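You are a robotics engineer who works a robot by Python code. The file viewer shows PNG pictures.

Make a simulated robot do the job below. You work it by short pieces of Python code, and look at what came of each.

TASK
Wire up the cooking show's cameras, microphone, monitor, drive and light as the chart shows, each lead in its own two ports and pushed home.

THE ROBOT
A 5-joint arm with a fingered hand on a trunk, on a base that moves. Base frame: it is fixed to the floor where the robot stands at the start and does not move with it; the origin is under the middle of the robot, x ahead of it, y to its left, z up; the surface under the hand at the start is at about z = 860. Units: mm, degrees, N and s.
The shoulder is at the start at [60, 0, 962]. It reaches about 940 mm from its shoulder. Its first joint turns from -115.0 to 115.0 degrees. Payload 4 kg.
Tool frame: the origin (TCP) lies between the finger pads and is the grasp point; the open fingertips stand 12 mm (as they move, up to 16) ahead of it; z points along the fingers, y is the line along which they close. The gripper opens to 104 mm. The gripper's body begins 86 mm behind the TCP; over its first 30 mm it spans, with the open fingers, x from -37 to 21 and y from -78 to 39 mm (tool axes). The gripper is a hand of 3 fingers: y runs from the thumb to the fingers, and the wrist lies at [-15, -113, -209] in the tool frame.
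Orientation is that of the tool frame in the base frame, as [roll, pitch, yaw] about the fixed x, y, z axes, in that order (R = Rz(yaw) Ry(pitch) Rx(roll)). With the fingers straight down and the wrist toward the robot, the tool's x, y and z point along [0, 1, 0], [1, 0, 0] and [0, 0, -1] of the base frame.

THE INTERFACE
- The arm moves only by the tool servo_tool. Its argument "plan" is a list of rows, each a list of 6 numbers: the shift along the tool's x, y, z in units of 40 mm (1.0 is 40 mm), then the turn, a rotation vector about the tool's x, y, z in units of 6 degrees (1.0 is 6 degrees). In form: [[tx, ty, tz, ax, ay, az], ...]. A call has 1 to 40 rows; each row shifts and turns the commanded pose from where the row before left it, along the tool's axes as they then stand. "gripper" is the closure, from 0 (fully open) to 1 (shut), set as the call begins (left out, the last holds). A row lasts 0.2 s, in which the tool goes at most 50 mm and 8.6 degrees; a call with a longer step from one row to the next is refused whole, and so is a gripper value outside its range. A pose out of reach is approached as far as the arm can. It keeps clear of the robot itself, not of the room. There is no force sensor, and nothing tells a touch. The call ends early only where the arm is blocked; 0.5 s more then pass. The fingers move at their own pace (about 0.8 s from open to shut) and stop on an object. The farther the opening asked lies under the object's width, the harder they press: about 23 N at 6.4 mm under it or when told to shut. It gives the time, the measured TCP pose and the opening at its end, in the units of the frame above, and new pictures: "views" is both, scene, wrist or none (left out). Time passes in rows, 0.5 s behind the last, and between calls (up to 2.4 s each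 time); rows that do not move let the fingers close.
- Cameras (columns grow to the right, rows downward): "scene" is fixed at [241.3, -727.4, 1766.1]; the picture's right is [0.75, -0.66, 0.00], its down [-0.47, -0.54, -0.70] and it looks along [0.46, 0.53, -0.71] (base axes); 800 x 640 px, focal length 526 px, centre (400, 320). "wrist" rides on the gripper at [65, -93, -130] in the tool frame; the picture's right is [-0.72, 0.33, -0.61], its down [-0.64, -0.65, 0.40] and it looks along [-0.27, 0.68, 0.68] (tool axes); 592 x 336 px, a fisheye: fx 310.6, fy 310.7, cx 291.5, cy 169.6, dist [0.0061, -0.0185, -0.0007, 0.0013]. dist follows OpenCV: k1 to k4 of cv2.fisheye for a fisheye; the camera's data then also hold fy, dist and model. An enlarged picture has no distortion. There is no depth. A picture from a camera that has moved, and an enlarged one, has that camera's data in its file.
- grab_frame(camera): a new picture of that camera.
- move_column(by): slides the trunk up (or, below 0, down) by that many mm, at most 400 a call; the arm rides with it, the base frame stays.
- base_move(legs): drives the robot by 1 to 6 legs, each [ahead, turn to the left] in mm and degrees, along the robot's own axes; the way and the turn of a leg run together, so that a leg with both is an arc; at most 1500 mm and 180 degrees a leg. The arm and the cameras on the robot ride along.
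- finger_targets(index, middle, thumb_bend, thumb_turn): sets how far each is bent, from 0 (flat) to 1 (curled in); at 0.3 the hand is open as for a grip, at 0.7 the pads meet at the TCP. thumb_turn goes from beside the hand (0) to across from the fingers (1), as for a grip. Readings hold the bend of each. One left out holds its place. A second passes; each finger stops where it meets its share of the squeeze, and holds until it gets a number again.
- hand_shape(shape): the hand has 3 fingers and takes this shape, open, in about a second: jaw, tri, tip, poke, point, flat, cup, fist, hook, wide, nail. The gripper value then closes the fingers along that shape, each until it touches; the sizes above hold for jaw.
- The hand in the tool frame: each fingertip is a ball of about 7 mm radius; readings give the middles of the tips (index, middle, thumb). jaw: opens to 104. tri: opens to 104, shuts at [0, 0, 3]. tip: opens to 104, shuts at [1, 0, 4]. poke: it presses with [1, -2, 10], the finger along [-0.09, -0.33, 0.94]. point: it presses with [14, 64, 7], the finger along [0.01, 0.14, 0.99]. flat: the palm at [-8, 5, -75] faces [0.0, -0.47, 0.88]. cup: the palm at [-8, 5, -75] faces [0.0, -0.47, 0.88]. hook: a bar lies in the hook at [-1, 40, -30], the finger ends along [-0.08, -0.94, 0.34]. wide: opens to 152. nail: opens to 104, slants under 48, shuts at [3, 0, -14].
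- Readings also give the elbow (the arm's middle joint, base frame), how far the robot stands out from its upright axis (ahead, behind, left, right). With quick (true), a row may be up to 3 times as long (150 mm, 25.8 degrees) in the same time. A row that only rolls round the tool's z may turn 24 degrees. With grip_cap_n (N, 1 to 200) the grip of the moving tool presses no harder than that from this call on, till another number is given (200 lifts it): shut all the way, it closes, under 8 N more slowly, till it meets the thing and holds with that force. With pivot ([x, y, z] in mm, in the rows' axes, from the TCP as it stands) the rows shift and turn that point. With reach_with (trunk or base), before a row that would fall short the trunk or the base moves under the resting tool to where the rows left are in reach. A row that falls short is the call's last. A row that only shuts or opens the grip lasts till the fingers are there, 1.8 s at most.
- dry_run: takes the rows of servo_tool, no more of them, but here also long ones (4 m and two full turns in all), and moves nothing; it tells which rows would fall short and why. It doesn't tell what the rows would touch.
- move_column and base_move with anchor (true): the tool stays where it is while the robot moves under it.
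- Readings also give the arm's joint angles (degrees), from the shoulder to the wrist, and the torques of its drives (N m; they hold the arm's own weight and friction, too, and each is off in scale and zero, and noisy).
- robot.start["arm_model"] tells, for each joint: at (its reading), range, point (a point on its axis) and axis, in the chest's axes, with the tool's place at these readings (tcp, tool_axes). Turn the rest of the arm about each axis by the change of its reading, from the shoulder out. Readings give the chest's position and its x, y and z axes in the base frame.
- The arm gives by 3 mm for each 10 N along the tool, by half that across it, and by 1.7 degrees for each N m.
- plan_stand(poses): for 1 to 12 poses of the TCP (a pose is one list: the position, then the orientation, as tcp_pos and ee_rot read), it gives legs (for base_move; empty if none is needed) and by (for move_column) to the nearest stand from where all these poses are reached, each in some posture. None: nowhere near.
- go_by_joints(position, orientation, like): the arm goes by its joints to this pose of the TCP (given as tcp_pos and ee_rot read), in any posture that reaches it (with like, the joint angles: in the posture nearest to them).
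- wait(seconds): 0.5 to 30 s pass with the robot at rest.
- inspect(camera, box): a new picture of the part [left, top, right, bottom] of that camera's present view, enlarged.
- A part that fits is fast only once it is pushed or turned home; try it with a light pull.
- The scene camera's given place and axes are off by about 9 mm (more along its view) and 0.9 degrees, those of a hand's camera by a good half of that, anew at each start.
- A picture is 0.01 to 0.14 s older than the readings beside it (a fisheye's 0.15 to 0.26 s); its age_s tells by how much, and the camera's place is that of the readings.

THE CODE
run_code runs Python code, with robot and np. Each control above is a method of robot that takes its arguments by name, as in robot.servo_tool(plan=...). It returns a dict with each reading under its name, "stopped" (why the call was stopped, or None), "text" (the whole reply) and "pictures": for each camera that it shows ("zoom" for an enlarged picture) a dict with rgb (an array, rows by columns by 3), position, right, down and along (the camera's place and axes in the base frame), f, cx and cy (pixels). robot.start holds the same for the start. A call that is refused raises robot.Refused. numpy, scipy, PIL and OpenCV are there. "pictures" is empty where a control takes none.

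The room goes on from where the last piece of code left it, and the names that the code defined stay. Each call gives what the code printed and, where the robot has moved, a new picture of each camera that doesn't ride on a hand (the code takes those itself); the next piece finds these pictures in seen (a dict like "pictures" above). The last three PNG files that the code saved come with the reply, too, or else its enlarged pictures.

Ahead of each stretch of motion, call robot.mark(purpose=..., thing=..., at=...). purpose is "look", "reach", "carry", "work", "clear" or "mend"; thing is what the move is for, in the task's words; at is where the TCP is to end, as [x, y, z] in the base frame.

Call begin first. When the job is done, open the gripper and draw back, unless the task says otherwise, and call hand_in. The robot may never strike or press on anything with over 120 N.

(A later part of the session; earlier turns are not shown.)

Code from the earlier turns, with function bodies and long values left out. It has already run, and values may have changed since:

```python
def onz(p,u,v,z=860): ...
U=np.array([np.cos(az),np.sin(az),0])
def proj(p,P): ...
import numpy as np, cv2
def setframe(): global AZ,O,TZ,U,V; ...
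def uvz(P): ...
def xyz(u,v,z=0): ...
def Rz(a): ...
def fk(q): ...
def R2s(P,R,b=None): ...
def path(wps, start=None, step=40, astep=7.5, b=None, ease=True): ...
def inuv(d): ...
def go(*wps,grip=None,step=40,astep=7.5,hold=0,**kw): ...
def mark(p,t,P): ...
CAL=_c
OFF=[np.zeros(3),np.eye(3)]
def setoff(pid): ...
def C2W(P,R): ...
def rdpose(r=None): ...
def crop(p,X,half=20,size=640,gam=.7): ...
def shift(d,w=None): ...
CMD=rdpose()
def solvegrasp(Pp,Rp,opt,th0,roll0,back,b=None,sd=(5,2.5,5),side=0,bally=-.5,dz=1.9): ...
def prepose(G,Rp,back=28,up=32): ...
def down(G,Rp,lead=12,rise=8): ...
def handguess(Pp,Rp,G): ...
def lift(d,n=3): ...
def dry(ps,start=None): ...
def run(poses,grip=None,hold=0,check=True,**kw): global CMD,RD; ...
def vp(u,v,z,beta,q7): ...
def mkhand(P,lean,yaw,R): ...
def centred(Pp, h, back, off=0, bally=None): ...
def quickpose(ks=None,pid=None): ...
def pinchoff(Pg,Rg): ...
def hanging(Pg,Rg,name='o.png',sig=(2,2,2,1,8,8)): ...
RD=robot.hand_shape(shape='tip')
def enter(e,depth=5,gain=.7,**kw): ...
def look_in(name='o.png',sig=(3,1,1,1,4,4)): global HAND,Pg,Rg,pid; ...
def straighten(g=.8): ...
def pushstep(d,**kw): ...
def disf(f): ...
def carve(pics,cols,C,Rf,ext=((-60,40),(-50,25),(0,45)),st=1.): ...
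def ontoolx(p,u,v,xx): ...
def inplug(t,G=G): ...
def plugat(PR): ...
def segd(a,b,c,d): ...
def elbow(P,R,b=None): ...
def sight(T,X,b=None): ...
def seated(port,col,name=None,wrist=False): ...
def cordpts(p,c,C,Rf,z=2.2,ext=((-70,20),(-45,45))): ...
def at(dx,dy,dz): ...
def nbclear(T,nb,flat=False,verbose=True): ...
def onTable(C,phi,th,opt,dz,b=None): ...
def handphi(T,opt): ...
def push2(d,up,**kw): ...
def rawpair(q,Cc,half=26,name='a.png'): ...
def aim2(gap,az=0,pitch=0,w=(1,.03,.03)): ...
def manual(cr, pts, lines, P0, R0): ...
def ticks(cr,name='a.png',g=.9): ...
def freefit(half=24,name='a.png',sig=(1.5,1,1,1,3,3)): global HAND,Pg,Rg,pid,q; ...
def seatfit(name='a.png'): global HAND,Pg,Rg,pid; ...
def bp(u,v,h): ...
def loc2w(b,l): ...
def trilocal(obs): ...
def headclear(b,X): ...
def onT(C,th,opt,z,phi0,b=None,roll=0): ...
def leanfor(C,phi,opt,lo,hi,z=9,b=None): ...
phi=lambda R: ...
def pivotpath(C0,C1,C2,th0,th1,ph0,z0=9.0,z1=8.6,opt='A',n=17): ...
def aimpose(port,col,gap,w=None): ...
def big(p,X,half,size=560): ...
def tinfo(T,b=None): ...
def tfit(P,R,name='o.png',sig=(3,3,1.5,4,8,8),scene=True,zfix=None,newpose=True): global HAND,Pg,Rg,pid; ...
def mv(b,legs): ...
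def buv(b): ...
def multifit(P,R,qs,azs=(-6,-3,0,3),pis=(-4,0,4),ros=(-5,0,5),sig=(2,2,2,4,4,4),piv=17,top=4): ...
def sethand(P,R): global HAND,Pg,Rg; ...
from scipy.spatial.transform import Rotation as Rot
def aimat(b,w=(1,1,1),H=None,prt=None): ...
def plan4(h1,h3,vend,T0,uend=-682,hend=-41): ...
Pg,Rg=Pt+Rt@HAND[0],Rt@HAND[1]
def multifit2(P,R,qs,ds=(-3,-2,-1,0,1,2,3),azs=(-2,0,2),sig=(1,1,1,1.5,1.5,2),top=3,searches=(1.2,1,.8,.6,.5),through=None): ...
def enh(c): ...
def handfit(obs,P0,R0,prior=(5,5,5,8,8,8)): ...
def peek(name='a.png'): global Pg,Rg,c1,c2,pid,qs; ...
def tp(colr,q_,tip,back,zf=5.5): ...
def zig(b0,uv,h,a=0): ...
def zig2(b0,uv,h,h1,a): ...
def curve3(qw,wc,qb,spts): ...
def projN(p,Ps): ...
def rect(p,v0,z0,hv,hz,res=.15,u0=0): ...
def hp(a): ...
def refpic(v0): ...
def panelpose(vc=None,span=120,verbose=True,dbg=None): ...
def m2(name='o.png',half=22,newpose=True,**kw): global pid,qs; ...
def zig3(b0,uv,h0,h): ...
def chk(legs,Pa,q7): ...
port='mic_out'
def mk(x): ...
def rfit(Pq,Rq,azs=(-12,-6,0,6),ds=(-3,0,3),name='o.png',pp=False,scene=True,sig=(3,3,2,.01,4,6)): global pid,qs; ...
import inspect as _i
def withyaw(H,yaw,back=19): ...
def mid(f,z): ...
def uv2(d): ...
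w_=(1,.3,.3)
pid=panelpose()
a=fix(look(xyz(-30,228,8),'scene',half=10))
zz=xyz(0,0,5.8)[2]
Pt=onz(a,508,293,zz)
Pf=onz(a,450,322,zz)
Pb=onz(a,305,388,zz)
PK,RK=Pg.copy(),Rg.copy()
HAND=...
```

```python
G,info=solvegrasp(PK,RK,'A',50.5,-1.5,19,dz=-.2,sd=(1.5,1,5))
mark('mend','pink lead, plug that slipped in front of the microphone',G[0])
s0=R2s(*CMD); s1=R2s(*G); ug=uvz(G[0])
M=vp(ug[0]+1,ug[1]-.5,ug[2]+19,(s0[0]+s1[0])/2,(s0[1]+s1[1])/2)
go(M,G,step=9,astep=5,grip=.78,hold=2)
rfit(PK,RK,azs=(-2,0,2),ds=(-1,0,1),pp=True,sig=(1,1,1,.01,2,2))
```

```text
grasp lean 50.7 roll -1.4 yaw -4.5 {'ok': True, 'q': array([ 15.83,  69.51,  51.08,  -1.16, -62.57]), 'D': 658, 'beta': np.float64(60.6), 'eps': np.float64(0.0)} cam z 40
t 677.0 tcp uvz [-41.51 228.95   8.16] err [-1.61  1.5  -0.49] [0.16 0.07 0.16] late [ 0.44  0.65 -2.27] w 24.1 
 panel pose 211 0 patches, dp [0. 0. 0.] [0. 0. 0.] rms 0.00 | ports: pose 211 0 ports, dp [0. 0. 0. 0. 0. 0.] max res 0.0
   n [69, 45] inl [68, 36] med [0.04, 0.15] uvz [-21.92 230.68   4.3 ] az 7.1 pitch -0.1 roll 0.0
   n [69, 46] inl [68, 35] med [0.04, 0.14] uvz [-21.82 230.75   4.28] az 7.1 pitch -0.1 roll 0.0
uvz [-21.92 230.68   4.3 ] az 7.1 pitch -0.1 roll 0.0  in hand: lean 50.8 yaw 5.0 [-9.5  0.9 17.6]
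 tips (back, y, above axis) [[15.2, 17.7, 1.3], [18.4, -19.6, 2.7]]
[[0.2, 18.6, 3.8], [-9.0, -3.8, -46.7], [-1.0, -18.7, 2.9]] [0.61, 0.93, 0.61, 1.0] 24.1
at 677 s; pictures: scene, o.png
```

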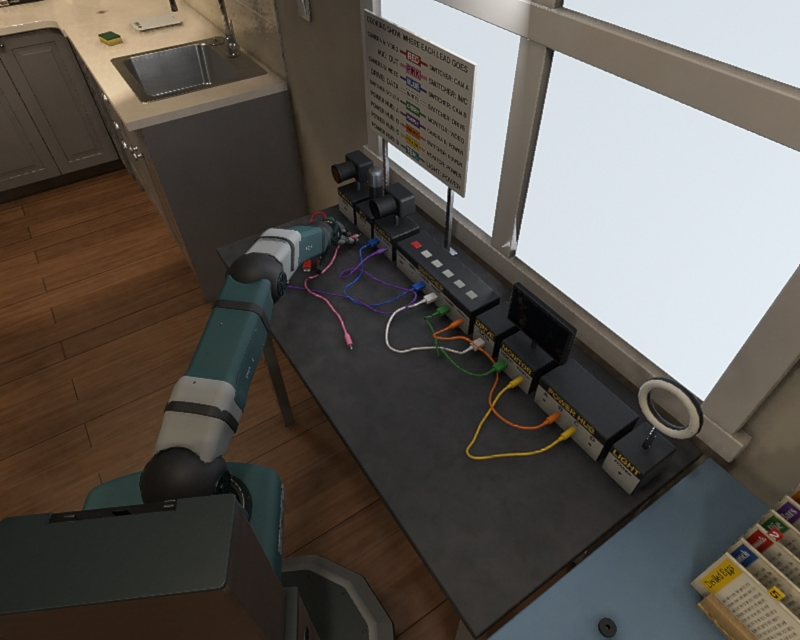

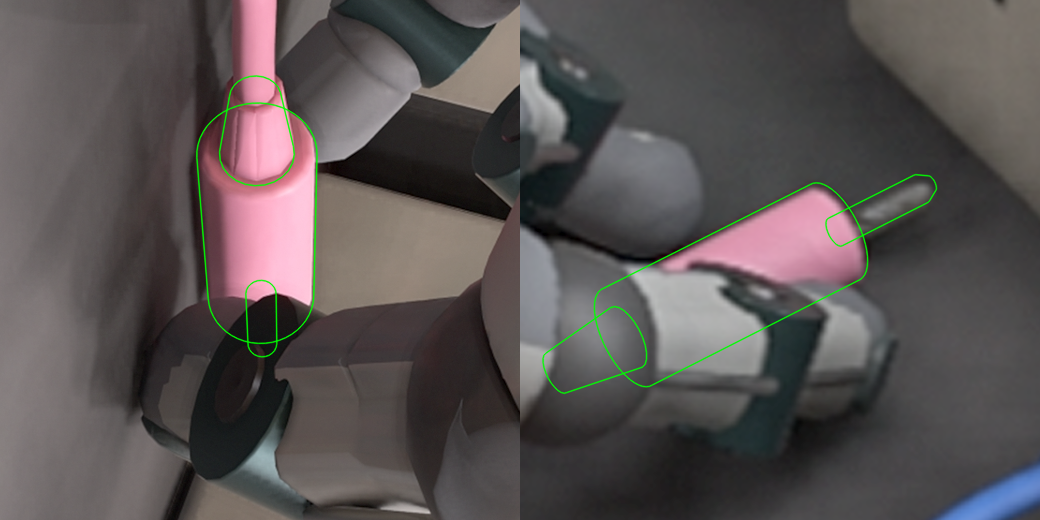

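```python
HG=(HAND[0].copy(),HAND[1].copy())
# true hand pose from the known plug
Rt=rdpose()[1]; Ptrue=PK-Rt@HG[0]
OFF[0]=Ptrue-CMD[0]; OFF[1]=np.eye(3); print('off',inuv(OFF[0]))
run([],grip=1,hold=1,grip_cap_n=10)
rfit(Pg,Rg,azs=(-4,-2,0),ds=(-1,0,1),sig=(1.5,1.5,1,.01,2,3),name='a.png')
HG=(HAND[0].copy(),HAND[1].copy())
OFF[0]=OFF[0]+uv2([-.4,.5,-.2])
T=aimpose('mic_out','pink',3.5,(1,.3,.3)); print(tinfo(T))
mark('carry','pink lead, plug to the microphone output',T[0])
s0=R2s(*CMD); s1=R2s(*T); u0=uvz(CMD[0]); u1=uvz(T[0])
M=vp(u0[0]+.5,u0[1]*.7+u1[1]*.3,u0[2]+14,s0[0]*.7+s1[0]*.3,s0[1]*.7+s1[1]*.3)
go(M,T,step=10,astep=7,hold=3,grip_cap_n=7)
e=m2('b.png')
```

```text
off [-2.48 -0.22  0.15]
t 677.9 tcp uvz [-43.6  227.4    8.52] err [-3.7  -0.05 -0.13] [ 0.24 -0.06  0.14] late [-1.59 -0.59 -2.11] w 4.0 
 pose 212 0 ports, dp [0. 0. 0. 0. 0. 0.] max res 0.0
   n [56, 33] inl [56, 29] med [0.05, 0.08] uvz [-22.05 231.42   4.38] az 6.6 pitch 0.7 roll -0.0
   n [55, 33] inl [55, 29] med [0.05, 0.07] uvz [-22.06 231.45   4.36] az 6.7 pitch 0.6 roll 0.0
uvz [-22.05 231.42   4.38] az 6.6 pitch 0.7 roll -0.0  in hand: lean 50.2 yaw 4.6 [-10.4   3.1  19.5]
 tips (back, y, above axis) [[17.5, 8.4, 0.9], [18.7, -14.9, 2.6]]
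[[0.5, 11.5, 4.9], [-9.0, -3.8, -46.7], [-1.2, -11.8, 4.3]] [0.64, 0.93, 0.68, 1.0] 4.0
 aim uvz [-17.49 228.02  31.48] az 2.0 pitch -0.7 roll 8.7 648
tcp [-36. 225.  36.] D 648 ok True q [ 16.  66.  56.  -7. -54.] beta 66 cam [-181.  132.   57.]
t 679.5 tcp uvz [-38.74 224.41  34.59] err [-2.46 -0.38 -1.34] [-0.07  0.15  0.19] late [ 0.18 -1.22 -1.25] w 7.2 
 panel pose 213 9 patches, dp [-0.59 -0.72  0.39] [-0.07  0.05 -0.07] rms 0.27 | ports: pose 213 1 ports, dp [ 0.19 -0.22  0.12  0.   -0.   -0.01] max res 0.0
   n [54, 41] inl [53, 36] med [0.02, 0.19] uvz [-19.25 226.23  30.09] az 2.0 pitch -0.7 roll 8.6
   n [55, 40] inl [55, 34] med [0.03, 0.15] uvz [-19.23 226.7   29.91] az 2.9 pitch -1.1 roll 8.5
uvz [-19.25 226.23  30.09] az 2.0 pitch -0.7 roll 8.6  in hand: lean 49.9 yaw 4.4 [-9.2  2.6 18.5]
 tips (back, y, above axis) [[16.3, 8.9, 2.5], [18.5, -14.4, 4.5]]
TIP [-5.26 -1.8  -1.39] [-0.39, -19.24, 1.32, -5.29, 0.05, -0.69, -0.11]
at 680 s; pictures: scene, a.png, b.png
```

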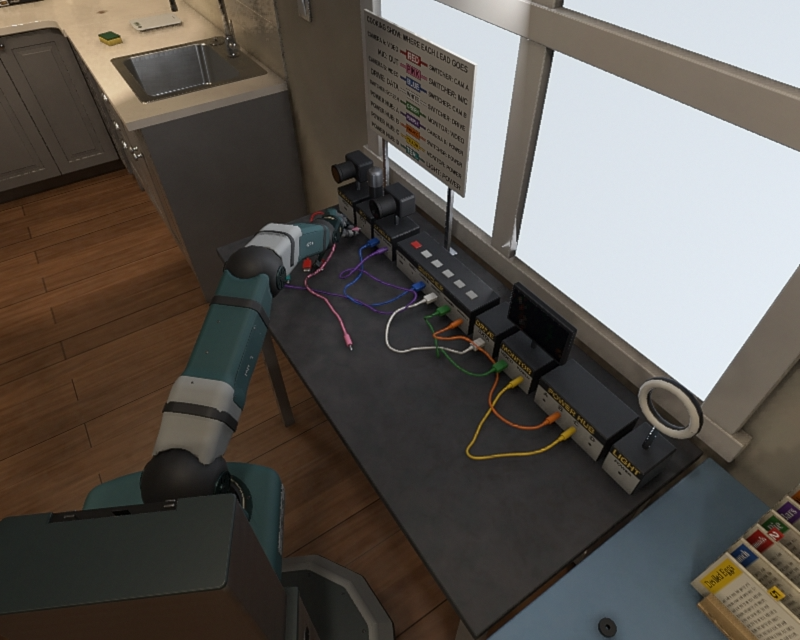

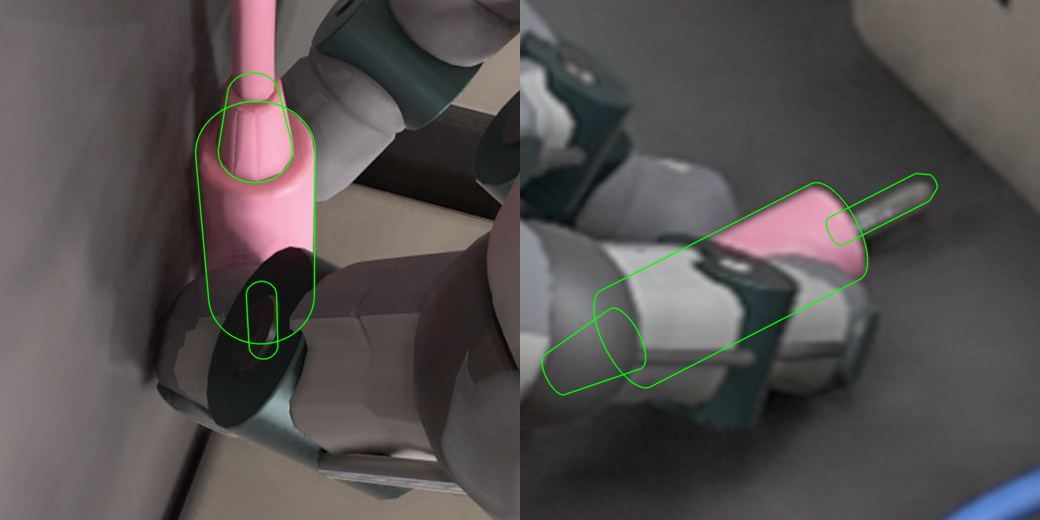

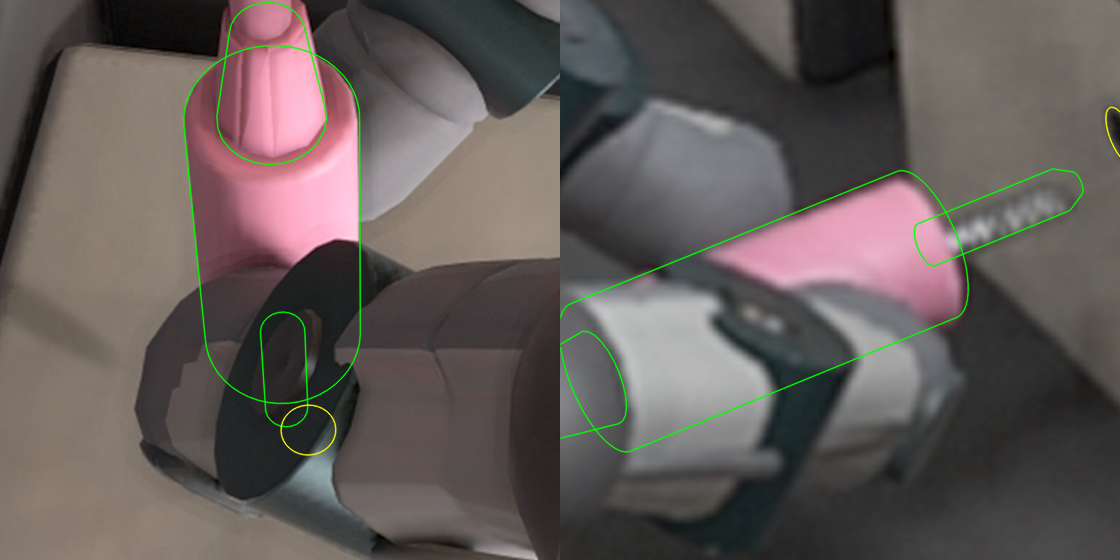

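```python
mark('work','pink lead, plug into the microphone output',CMD[0]+20*U)
run([shift(uv2([3.0,2.0,1.45]),w_)],hold=3)
e=m2('b.png')
```

```text
t 680.4 tcp uvz [-35.73 227.42  36.84] err [-2.45  0.62 -0.54] [0.02 0.03 0.15] late [-0.43  1.66  0.1 ] w 7.2 
 panel pose 214 10 patches, dp [-1.25 -1.51 -0.72] [-0.12  0.05 -0.05] rms 0.27 | ports: pose 214 2 ports, dp [-2.52 -5.48 -1.78  0.14 -0.    0.19] max res 5.6
   n [55, 40] inl [55, 34] med [0.04, 0.16] uvz [-16.41 229.21  31.08] az 2.8 pitch -0.7 roll 8.6
   n [55, 40] inl [55, 34] med [0.04, 0.16] uvz [-16.34 229.29  31.04] az 2.8 pitch -0.8 roll 8.6
uvz [-16.41 229.21  31.08] az 2.8 pitch -0.7 roll 8.6  in hand: lean 50.2 yaw 5.2 [-9.2  3.3 19.1]
 tips (back, y, above axis) [[16.7, 8.2, 2.7], [19.2, -15.1, 4.7]]
TIP [-2.43  1.37 -0.4 ] [-0.35, -19.73, 1.31, -4.94, 0.08, -0.72, -0.09]
at 680 s; pictures: scene, b.png
```

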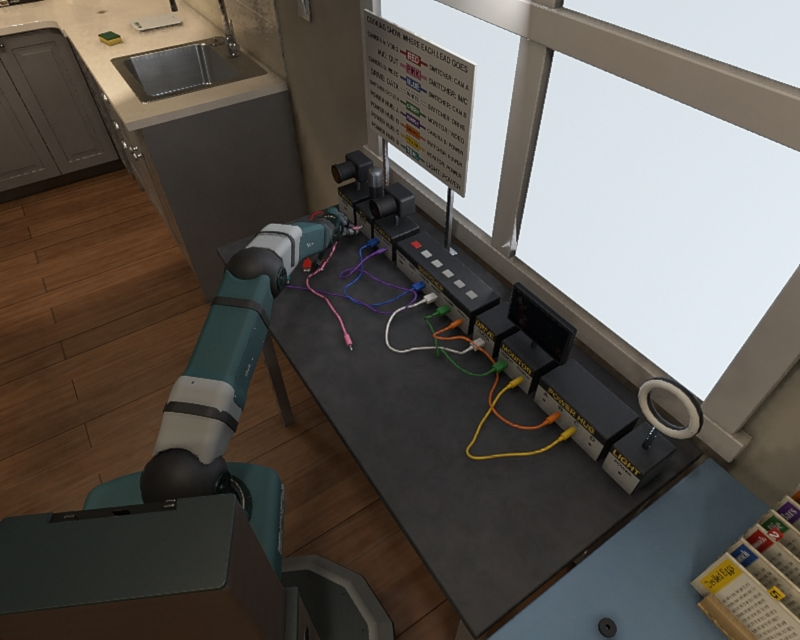

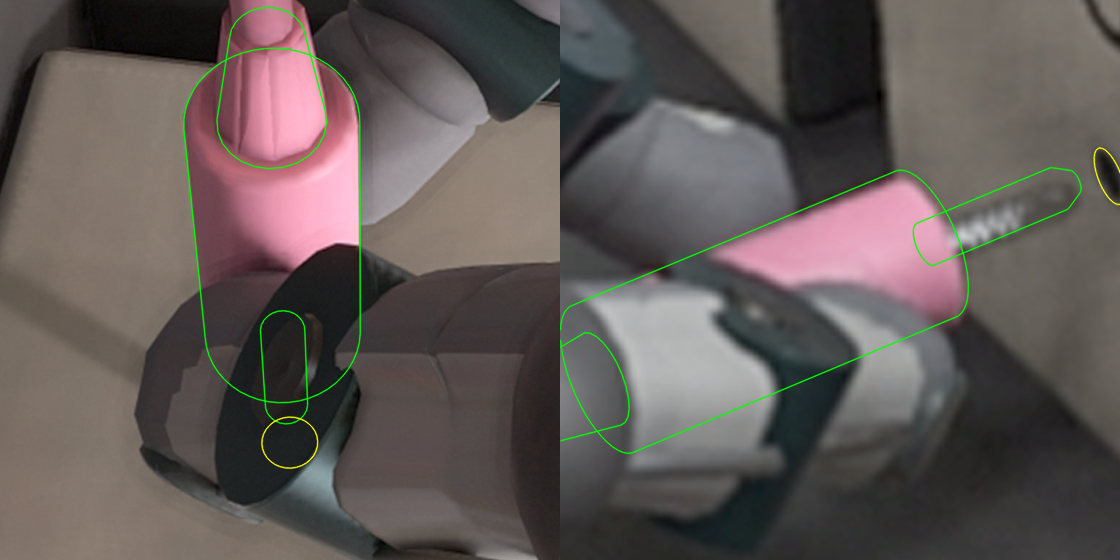

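```python
T1=shift(uv2([1.5,-.5,.3]),w_); T2=shift(uv2([9.5,-.5,.3]),w_)
run([T1]+path([T2],start=T1,step=2.2,ease=False),hold=2,check=False,grip_cap_n=8)
e=m2('b.png')
```

```text
t 682.3 tcp uvz [-27.42 228.85  36.85] err [-3.62  2.42 -0.85] [ 0.02 -0.06  0.33] late [-1.05  0.64 -2.09] w 7.9 
 panel pose 215 11 patches, dp [-1.07 -2.08  0.28] [-0.17  0.06 -0.06] rms 0.25 | ports: pose 215 1 ports, dp [ 0.52 -0.64 -0.18 -0.01  0.   -0.02] max res 0.1
   n [56, 34] inl [56, 32] med [0.04, 0.07] uvz [ -8.85 229.73  31.61] az 3.1 pitch -2.9 roll 7.8
   n [56, 34] inl [56, 32] med [0.04, 0.07] uvz [ -8.79 229.93  31.53] az 3.4 pitch -3.1 roll 7.7
uvz [ -8.85 229.73  31.61] az 3.1 pitch -2.9 roll 7.8  in hand: lean 52.6 yaw 5.2 [-8.3  2.9 18.6]
 tips (back, y, above axis) [[15.8, 7.1, 1.6], [17.9, -13.8, 3.2]]
TIP [ 5.11  1.96 -0.41] [1.82, -20.04, 1.34, -5.65, 0.06, -0.87, -0.15]
at 682 s; pictures: scene, b.png
```

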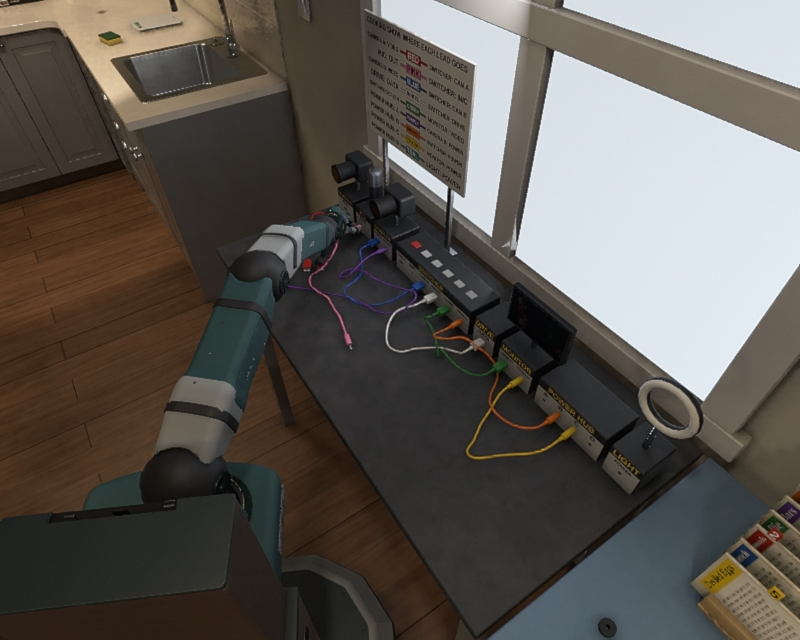

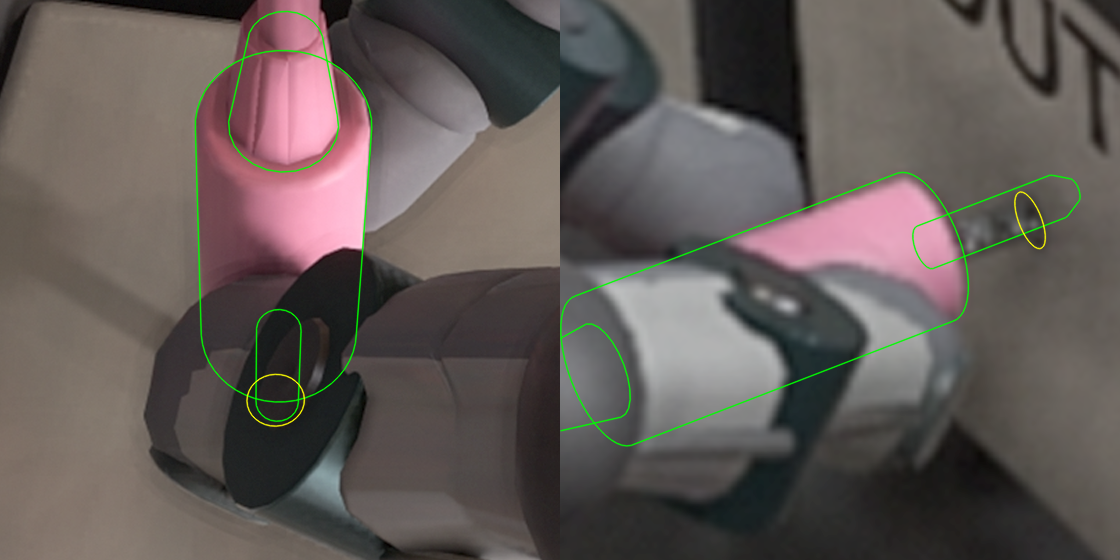

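```python
T1=shift(uv2([1.5,0,-.9]),w_); T2=shift(uv2([9.5,-1.2,-1.0]),w_)
run([T1]+path([T2],start=T1,step=2.7,ease=False),hold=2,check=False,grip_cap_n=14)
e=m2('b.png')
```

```text
t 683.8 tcp uvz [-19.27 228.92  37.11] err [-4.96  3.54  0.4 ] [-0.17  0.    0.44] late [ 0.27  1.7  -0.42] w 7.6 
 panel pose 216 12 patches, dp [-1.91 -2.1   0.99] [ 0.    0.03 -0.05] rms 0.23 | ports: pose 216 1 ports, dp [ 0.1  -0.02  0.64  0.02 -0.01 -0.  ] max res 0.0
   n [59, 25] inl [58, 24] med [0.05, 0.06] uvz [ -3.43 229.68  31.35] az 2.2 pitch -3.0 roll 6.9
   n [58, 25] inl [57, 24] med [0.05, 0.13] uvz [ -3.51 229.39  31.46] az 1.7 pitch -2.8 roll 7.0
uvz [ -3.43 229.68  31.35] az 2.2 pitch -3.0 roll 6.9  in hand: lean 52.5 yaw 4.4 [-6.2  2.7 18. ]
 tips (back, y, above axis) [[15.3, 8.7, 1.9], [16.6, -12.3, 4.7]]
TIP [10.54  1.7  -0.69] [8.63, -20.78, 1.2, -6.62, 0.07, -1.28, -0.35]
at 684 s; pictures: scene, b.png
```

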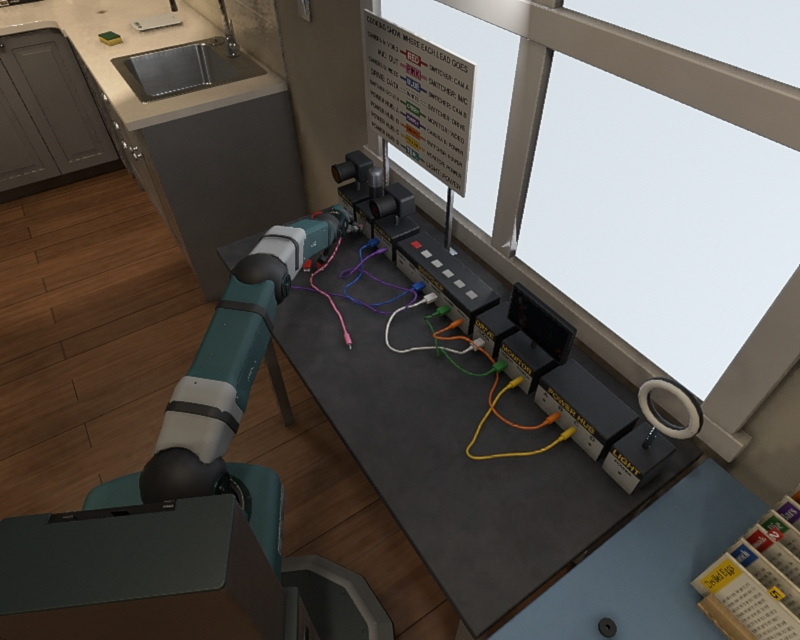

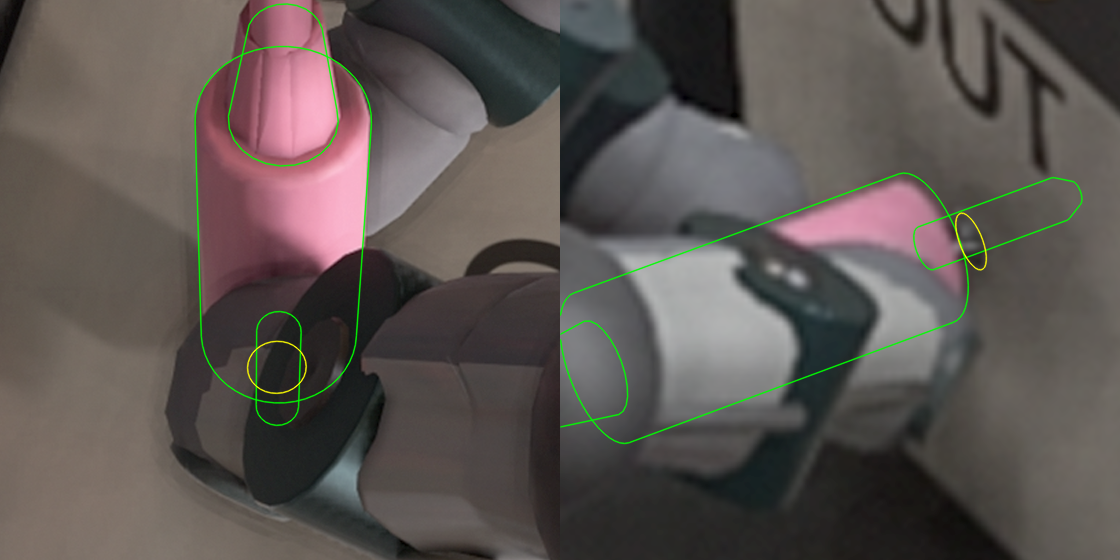

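```python
OFF[0]=uv2([-3.4,-.6,-.4]); OFF[1]=np.eye(3)
Lp=CAL['L'][port]; print(uvz(Lp))
Pin=Lp-3.5*U
T=centred(Pin,U,21,off=-1,bally=-.8); print(tinfo(T),tinfo(CMD))
T0=shift(uv2([-4,1,0]),w_)
run([T0,T],grip=.8,hold=3,check=False)
e=m2('b.png')
```

```text
[ -0.   228.52  31.3 ]
tcp [-24. 230.  34.] D 661 ok True q [ 17.  69.  50.  -5. -54.] beta 66 cam [-169.  138.   54.] tcp [-14. 225.  37.] D 667 ok True q [ 17.  70.  47.  -2. -55.] beta 65 cam [-160.  135.   60.]
t 685.2 tcp uvz [-25.82 231.63  34.26] err [-2.    1.94  0.65] [-0.23 -0.06  0.34] late [ 0.25  0.64 -0.57] w 20.4 
 panel pose 217 12 patches, dp [-1.24 -2.92 -0.  ] [-0.07  0.05 -0.11] rms 0.26 | ports: pose 217 1 ports, dp [ 0.78 -0.99 -0.43 -0.01  0.   -0.03] max res 0.1
   n [46, 62] inl [35, 39] med [0.15, 0.16] uvz [ -4.56 230.4   30.22] az 1.3 pitch 0.3 roll 8.7
   n [46, 63] inl [37, 38] med [0.15, 0.17] uvz [ -4.74 230.64  30.09] az 2.2 pitch -0.2 roll 8.7
uvz [ -4.56 230.4   30.22] az 1.3 pitch 0.3 roll 8.7  in hand: lean 49.2 yaw 4.1 [-11.4   2.1  19.8]
 tips (back, y, above axis) [[17.8, 15.3, 1.9], [21.7, -21.3, 2.9]]
TIP [ 9.43  2.19 -1.01] [-0.35, -19.52, 1.17, -5.39, 0.04, -0.64, -0.09]
at 685 s; pictures: scene, b.png
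```

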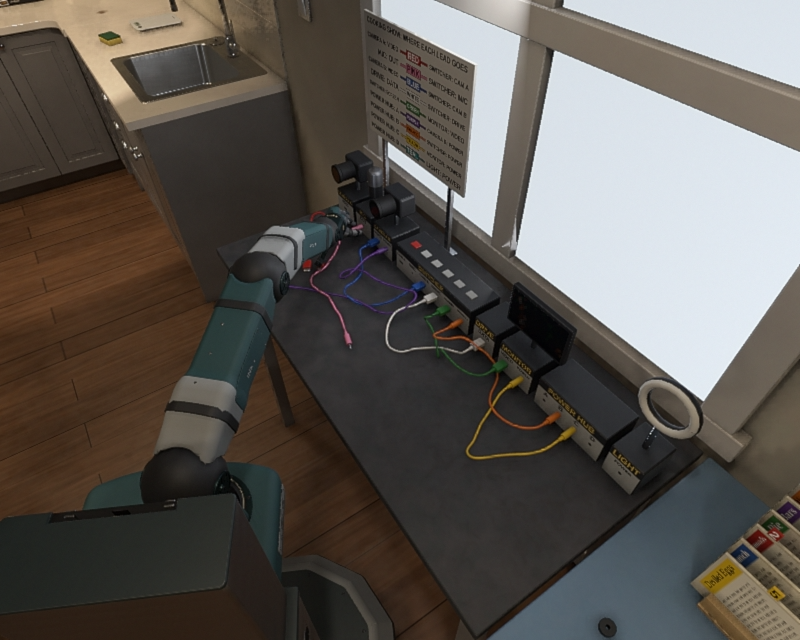

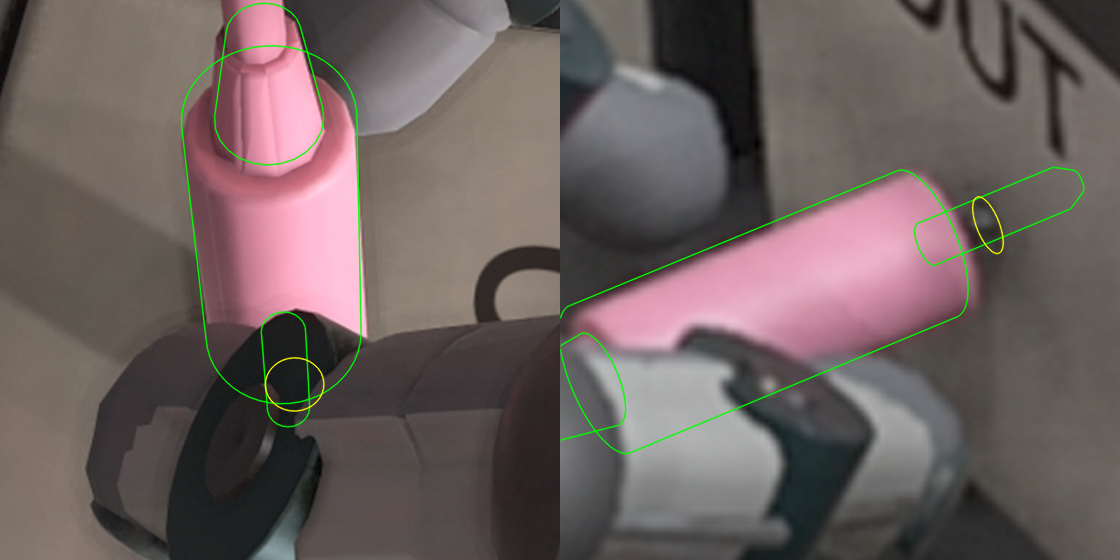

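```python
rfit(Lp-3*U,Rz(AZ+3)@Rot.from_rotvec([0,np.radians(-2),0]).as_matrix(),azs=(-3,0,3),ds=(-2,0,2),pp=True,sig=(2,2,2,.01,3,3))
```

```text
panel pose 218 12 patches, dp [-1.23 -2.92 -0.01] [-0.07  0.05 -0.1 ] rms 0.26 | ports: pose 218 1 ports, dp [ 0.78 -0.99 -0.43 -0.01  0.   -0.03] max res 0.1
   n [64, 71] inl [64, 32] med [0.07, 0.33] uvz [ -3.95 229.    31.14] az 0.8 pitch 1.8 roll -0.0
   n [64, 71] inl [64, 32] med [0.07, 0.36] uvz [ -3.95 229.12  31.11] az 1.1 pitch 1.7 roll 0.1
uvz [ -3.95 229.    31.14] az 0.8 pitch 1.8 roll -0.0  in hand: lean 47.6 yaw 3.9 [-12.7   0.9  19.5]
 tips (back, y, above axis) [[18.4, 16.5, 1.2], [22.1, -20.1, 2.3]]
[[-0.4, 17.4, 4.2], [-8.8, -4.0, -49.7], [-0.4, -19.2, 2.6]] [0.61, 0.94, 0.62, 1.0] 20.4
at 685 s; pictures: o.png
```

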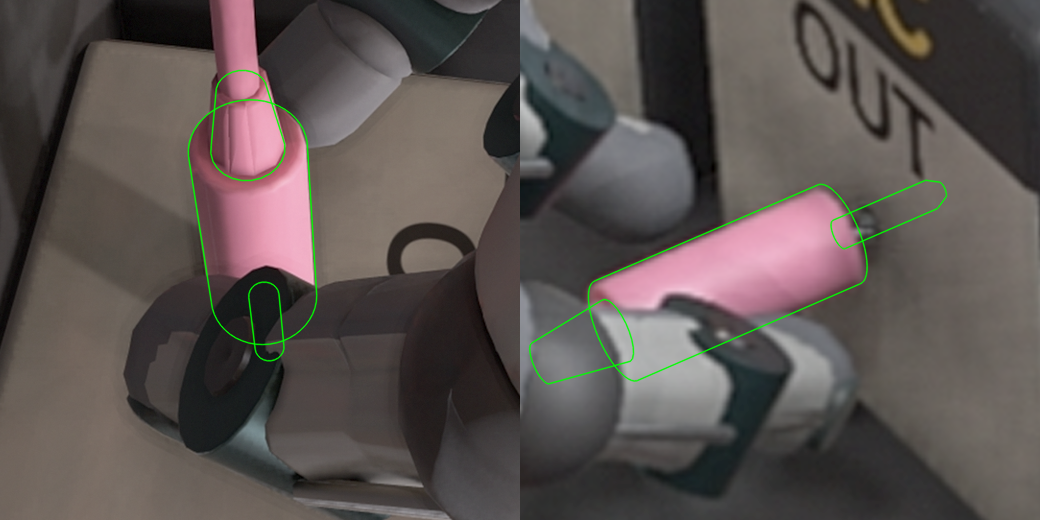

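```python
run([shift(uv2([0,0,-2.2]),w_)],hold=1)
run([],grip=1,hold=1,grip_cap_n=18)
go(shift(uv2([11.5,-2.2,-.3]),w_),step=3,hold=2)
rfit(Lp-1*U,Rz(AZ+1),azs=(-2,0,2),ds=(-2,-1,0,1),pp=True,sig=(2,2,2,.01,3,3)); print(RD['joint torques'])
```

```text
t 685.7 tcp uvz [-28.1  231.53  32.58] err [-4.29  1.85  1.17] [-0.22 -0.03  0.3 ] late [-0.58  1.67 -0.45] w 20.4 
t 687.2 tcp uvz [-27.73 231.21  32.2 ] err [-3.92  1.53  0.79] [-0.24 -0.01  0.27] late [-0.55  1.6  -0.34] w 7.9 
t 689.3 tcp uvz [-16.66 228.95  24.32] err [-4.34  1.31 -6.76] [-0.19 -0.04  0.27] late [ 0.25  0.43 -0.12] w 4.2 
 panel pose 219 10 patches, dp [-1.15 -1.18  0.25] [-0.06  0.05 -0.08] rms 0.25 | ports: pose 219 1 ports, dp [ 0.03 -0.03  0.05  0.   -0.   -0.  ] max res 0.0
   n [43, 72] inl [43, 44] med [0.08, 0.24] uvz [ -2.97 229.83  31.85] az 2.3 pitch -5.0 roll -0.0
   n [43, 72] inl [43, 44] med [0.08, 0.24] uvz [ -2.95 229.86  31.83] az 2.4 pitch -5.0 roll -0.0
uvz [ -2.97 229.83  31.85] az 2.3 pitch -5.0 roll -0.0  in hand: lean 54.7 yaw 4.6 [-14.7   4.    6.7]
 tips (back, y, above axis) [[13.8, -2.7, -10.8], [13.1, -9.9, -9.2]]
[[2.0, 1.3, 1.8], [-8.0, -1.9, -58.9], [-0.1, -5.9, 1.9]] [0.72, 1.0, 0.68, 1.0] 4.2
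[5.62, -27.35, 1.29, -9.88, 0.06, -2.32, -0.32]
at 689 s; pictures: scene, o.png
```

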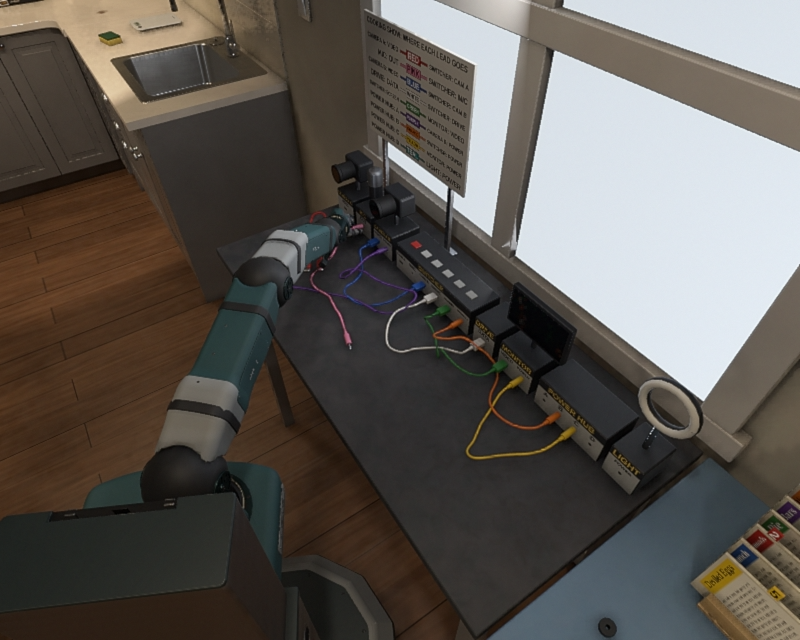

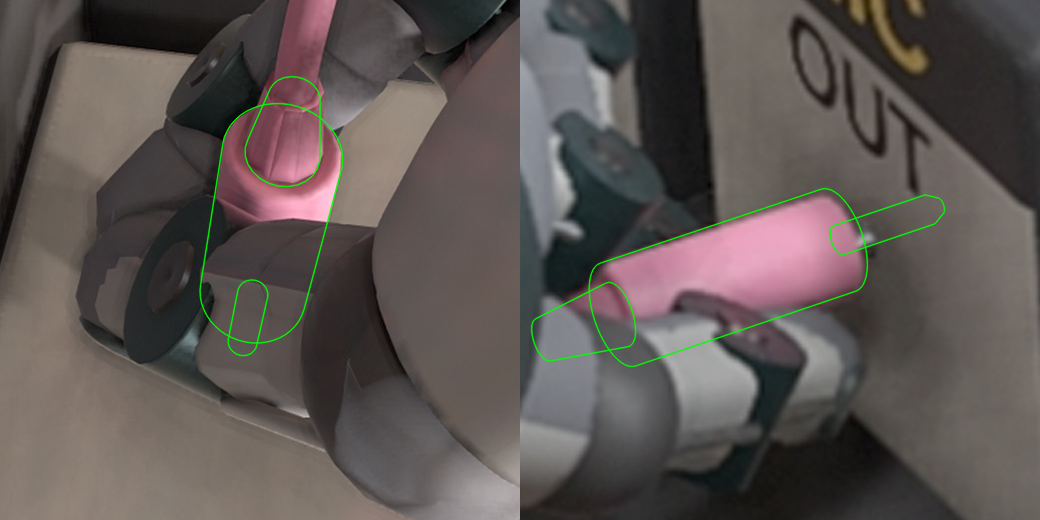

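```python
mark('mend','pink lead, plug in the microphone output',CMD[0]-14*U)
T0=shift(uv2([-4,1.0,-1.5]),w_); T1=shift(uv2([-9,2.2,0]),w_); T2=shift(uv2([-12.5,2.2,1.5]),w_)
run([T0,T1,T2],grip=.8,hold=3,check=False)
rfit(Lp-3*U,Rz(AZ+1),azs=(-2,0,2),ds=(-2,-1,0,1),pp=True,sig=(2,2,2,.01,3,3)); print(RD['joint torques'])
```

```text
t 691.0 tcp uvz [-28.86 232.21  29.6 ] err [-4.04  2.31 -2.96] [-0.05 -0.15  0.36] late [-1.68  1.29 -2.13] w 22.6 
 panel pose 220 8 patches, dp [-0.33 -2.89  1.63] [-0.07  0.04 -0.04] rms 0.21 | ports: pose 220 1 ports, dp [ 1.19 -1.35  1.32  0.03 -0.01 -0.05] max res 0.1
   n [60, 79] inl [59, 42] med [0.07, 0.29] uvz [ -3.75 229.15  31.43] az 2.0 pitch -1.1 roll 0.0
   n [60, 79] inl [60, 41] med [0.07, 0.3] uvz [ -3.72 229.26  31.37] az 2.2 pitch -1.2 roll 0.0
uvz [ -3.75 229.15  31.43] az 2.0 pitch -1.1 roll 0.0  in hand: lean 50.8 yaw 4.5 [-16.7   1.1  19.1]
 tips (back, y, above axis) [[21.5, 16.9, -3.3], [24.1, -19.4, -2.3]]
[[0.3, 18.0, 3.5], [-9.2, -4.7, -49.2], [-0.6, -18.3, 3.0]] [0.61, 0.94, 0.61, 1.0] 22.6
[-0.27, -19.39, 1.43, -5.49, 0.06, -0.68, -0.1]
at 691 s; pictures: scene, o.png
```

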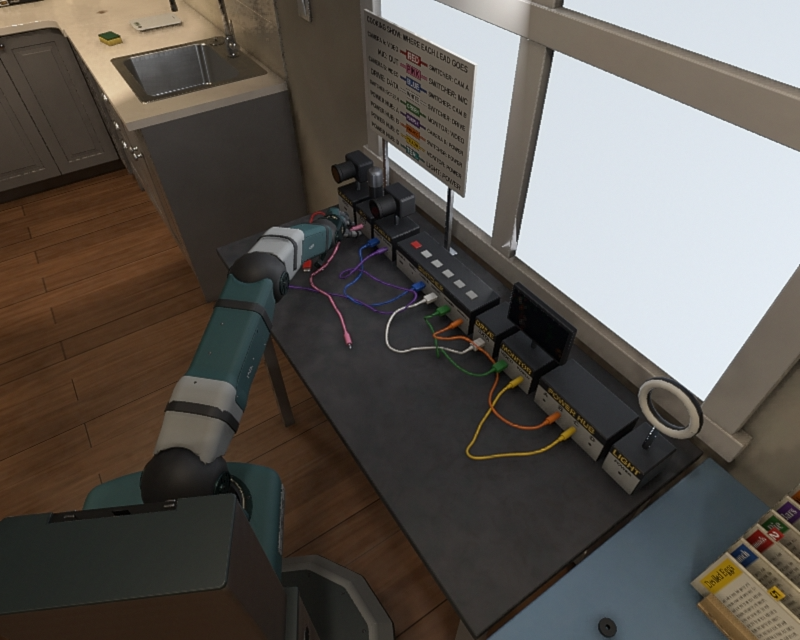

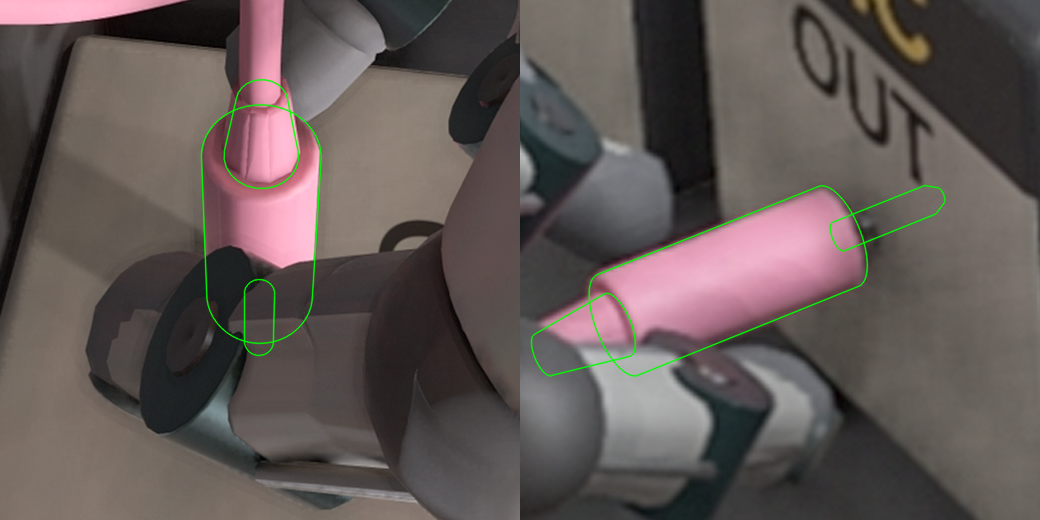

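```python
run([shift(uv2([0.5,-.6,2.8]),w_)],hold=3)
rfit(Pg,Rg,azs=(-1,0,1),ds=(-1,0,1),pp=True,sig=(2,2,2,.01,3,3)); print(RD['joint torques'])
```

```text
t 692.0 tcp uvz [-26.47 229.44  33.64] err [-2.15  0.14 -1.73] [-0.12 -0.26  0.17] late [-0.32 -0.73 -1.1 ] w 22.3 
 panel pose 221 12 patches, dp [-2.14 -0.46  0.81] [-0.04  0.04 -0.1 ] rms 0.25 | ports: pose 221 1 ports, dp [-0.57  0.75  0.51  0.01 -0.01  0.02] max res 0.1
   n [60, 75] inl [58, 37] med [0.08, 0.3] uvz [ -3.67 229.12  31.57] az 1.0 pitch -0.6 roll 0.0
   n [60, 75] inl [58, 37] med [0.08, 0.3] uvz [ -3.67 229.14  31.57] az 1.1 pitch -0.6 roll 0.0
uvz [ -3.67 229.12  31.57] az 1.0 pitch -0.6 roll 0.0  in hand: lean 50.2 yaw 3.8 [-14.    0.9  20.8]
 tips (back, y, above axis) [[21.3, 17.1, 0.0], [23.5, -19.2, 1.1]]
[[0.3, 18.0, 3.5], [-9.5, -4.3, -47.5], [-0.6, -18.3, 3.0]] [0.61, 0.93, 0.61, 1.0] 22.3
[-0.23, -19.53, 1.38, -5.41, 0.08, -0.68, -0.09]
at 692 s; pictures: scene, o.png
```

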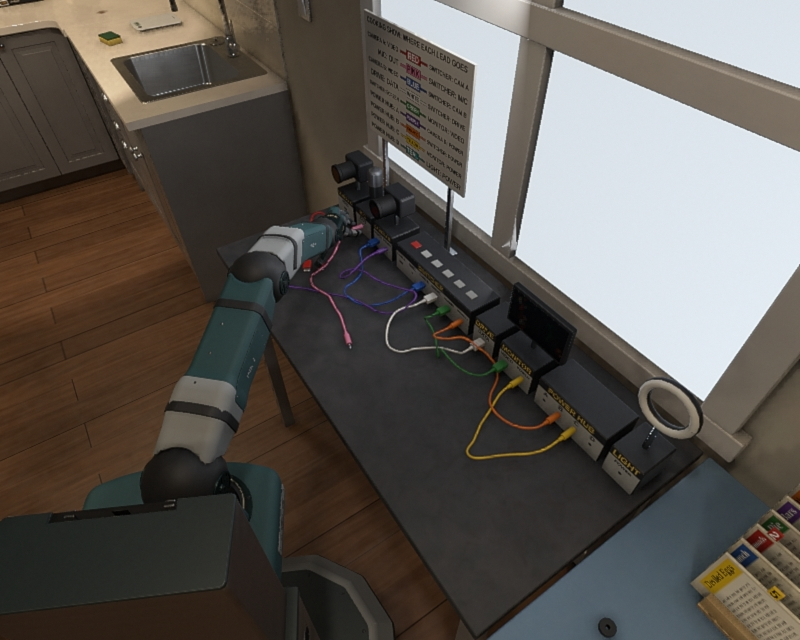

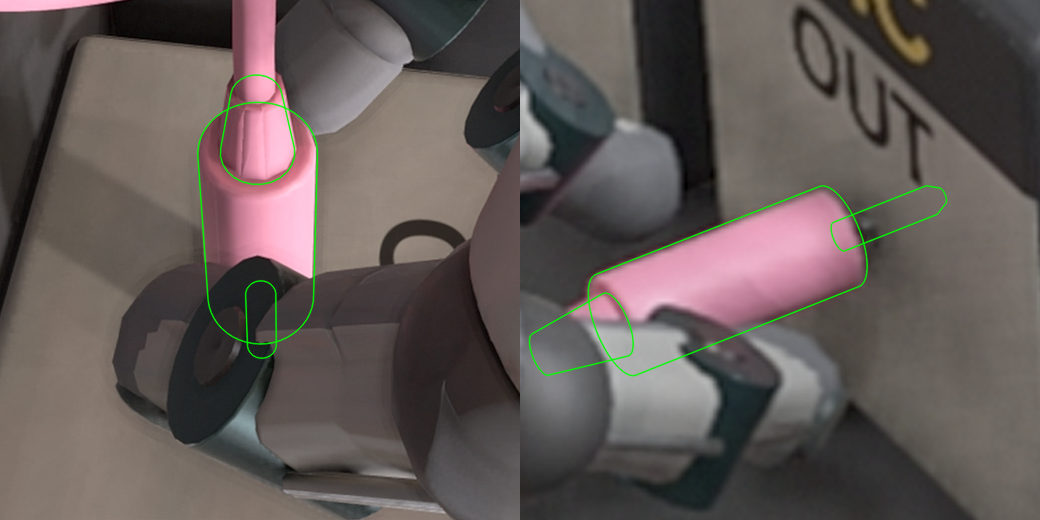

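```python
mark('work','pink lead, plug home in the microphone output',CMD[0]+8*U)
C0=CMD
T2=shift(uv2([12.5,-2.0,-.9]),w_)
run([CMD]+path([T2],step=3.3,ease=False),hold=1,check=False,grip=1,grip_cap_n=18)
print(RD['joint torques'])
rfit(Lp-1*U,Rz(AZ+1),azs=(-2,0,2),ds=(-2,-1,0,1),pp=True,sig=(2,2,2,.01,3,3))
```

```text
t 694.2 tcp uvz [-19.62 230.21  34.72] err [-7.79  2.74  0.29] [ 0.16 -0.01  0.39] late [-0.26  0.14 -0.61] w 8.8 
[11.71, -20.24, 1.19, -6.12, 0.07, -1.18, -0.37]
 panel pose 222 12 patches, dp [-1.36 -1.33 -0.37] [-0.16  0.05 -0.07] rms 0.24 | ports: pose 222 1 ports, dp [-0.01 -0.08 -0.78 -0.02  0.01 -0.  ] max res 0.1
   n [42, 59] inl [42, 38] med [0.04, 0.22] uvz [  0.91 229.82  30.86] az 3.5 pitch -0.1 roll 0.0
   n [42, 58] inl [42, 37] med [0.03, 0.22] uvz [  0.85 229.72  30.93] az 3.4 pitch 0.0 roll -0.0
uvz [  0.91 229.82  30.86] az 3.5 pitch -0.1 roll 0.0  in hand: lean 50.0 yaw 6.4 [-11.5   1.5  18.9]
 tips (back, y, above axis) [[19.7, 6.5, 0.4], [23.0, -13.0, 0.4]]
[[1.4, 8.0, 2.9], [-9.1, -3.9, -55.6], [2.1, -11.5, 2.0]] [0.7, 0.99, 0.65, 1.0] 8.8
at 694 s; pictures: scene, o.png
```

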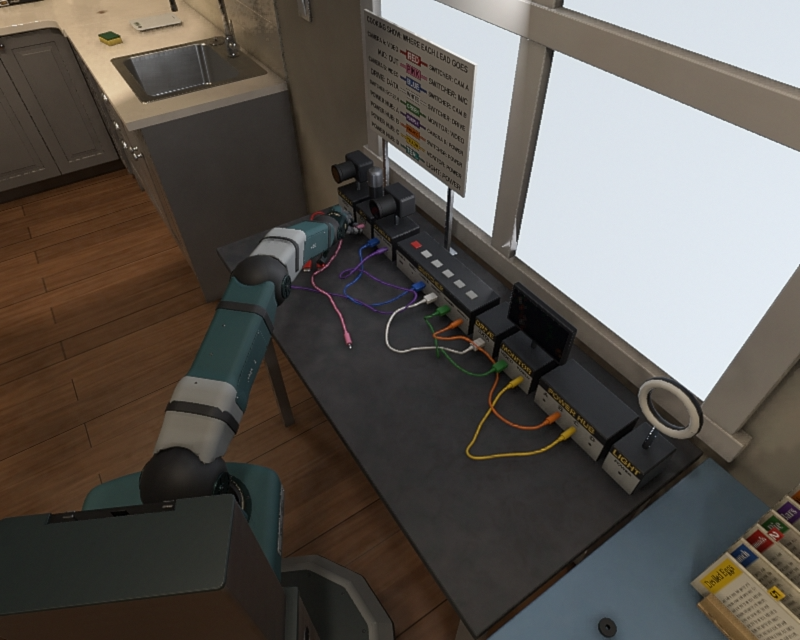

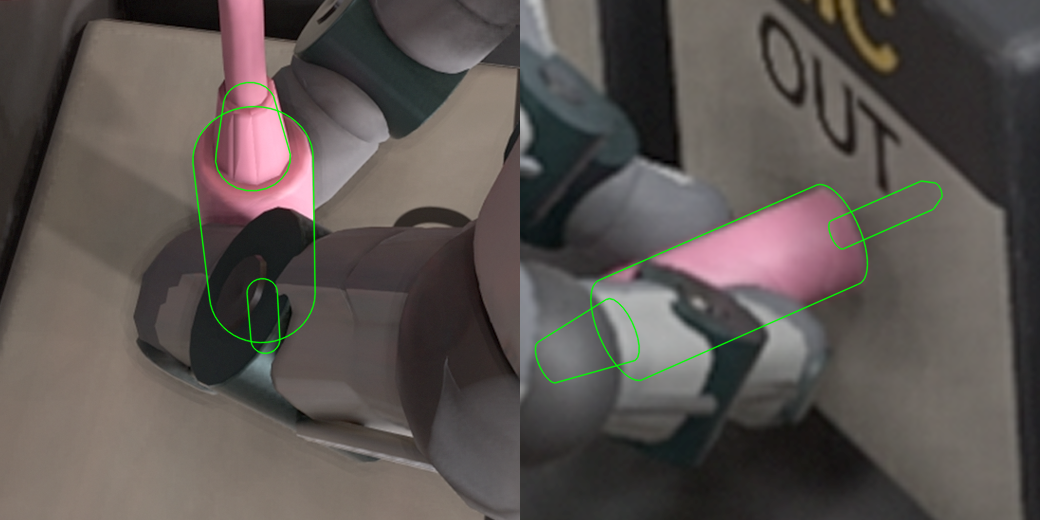

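```python
go(shift(uv2([-10.5,2.6,.3]),w_),step=3.6,hold=1,grip_cap_n=14)
print(RD['joint torques'])
rfit(Lp,Rz(AZ+1),azs=(-2,0,2),ds=(-3,-2,-1,0,1),pp=True,sig=(2,2,2,.01,3,3))
```

```text
t 695.5 tcp uvz [-21.37 231.71  33.67] err [ 0.95  1.76 -1.07] [0.01 0.12 0.08] late [ 0.03  1.53 -1.06] w 8.0 
[-4.42, -19.3, 1.2, -5.12, 0.06, -0.35, 0.01]
 panel pose 223 10 patches, dp [ 0.07 -3.13  1.16] [-0.1   0.03 -0.04] rms 0.15 | ports: pose 223 1 ports, dp [ 1.58 -1.76  0.78  0.02 -0.01 -0.06] max res 0.2
   n [52, 47] inl [52, 32] med [0.07, 0.25] uvz [  0.81 230.06  31.08] az 4.3 pitch -1.9 roll 0.1
   n [52, 47] inl [52, 32] med [0.07, 0.26] uvz [  0.77 230.01  31.11] az 4.2 pitch -1.9 roll 0.1
uvz [  0.81 230.06  31.08] az 4.3 pitch -1.9 roll 0.1  in hand: lean 51.8 yaw 6.9 [-11.4   2.   19.3]
 tips (back, y, above axis) [[19.9, 6.0, 0.0], [20.8, -15.3, 2.8]]
[[1.4, 8.0, 2.9], [-8.2, -2.9, -58.6], [-1.8, -13.3, 2.5]] [0.7, 1.0, 0.66, 1.0] 8.0
at 696 s; pictures: scene, o.png
```

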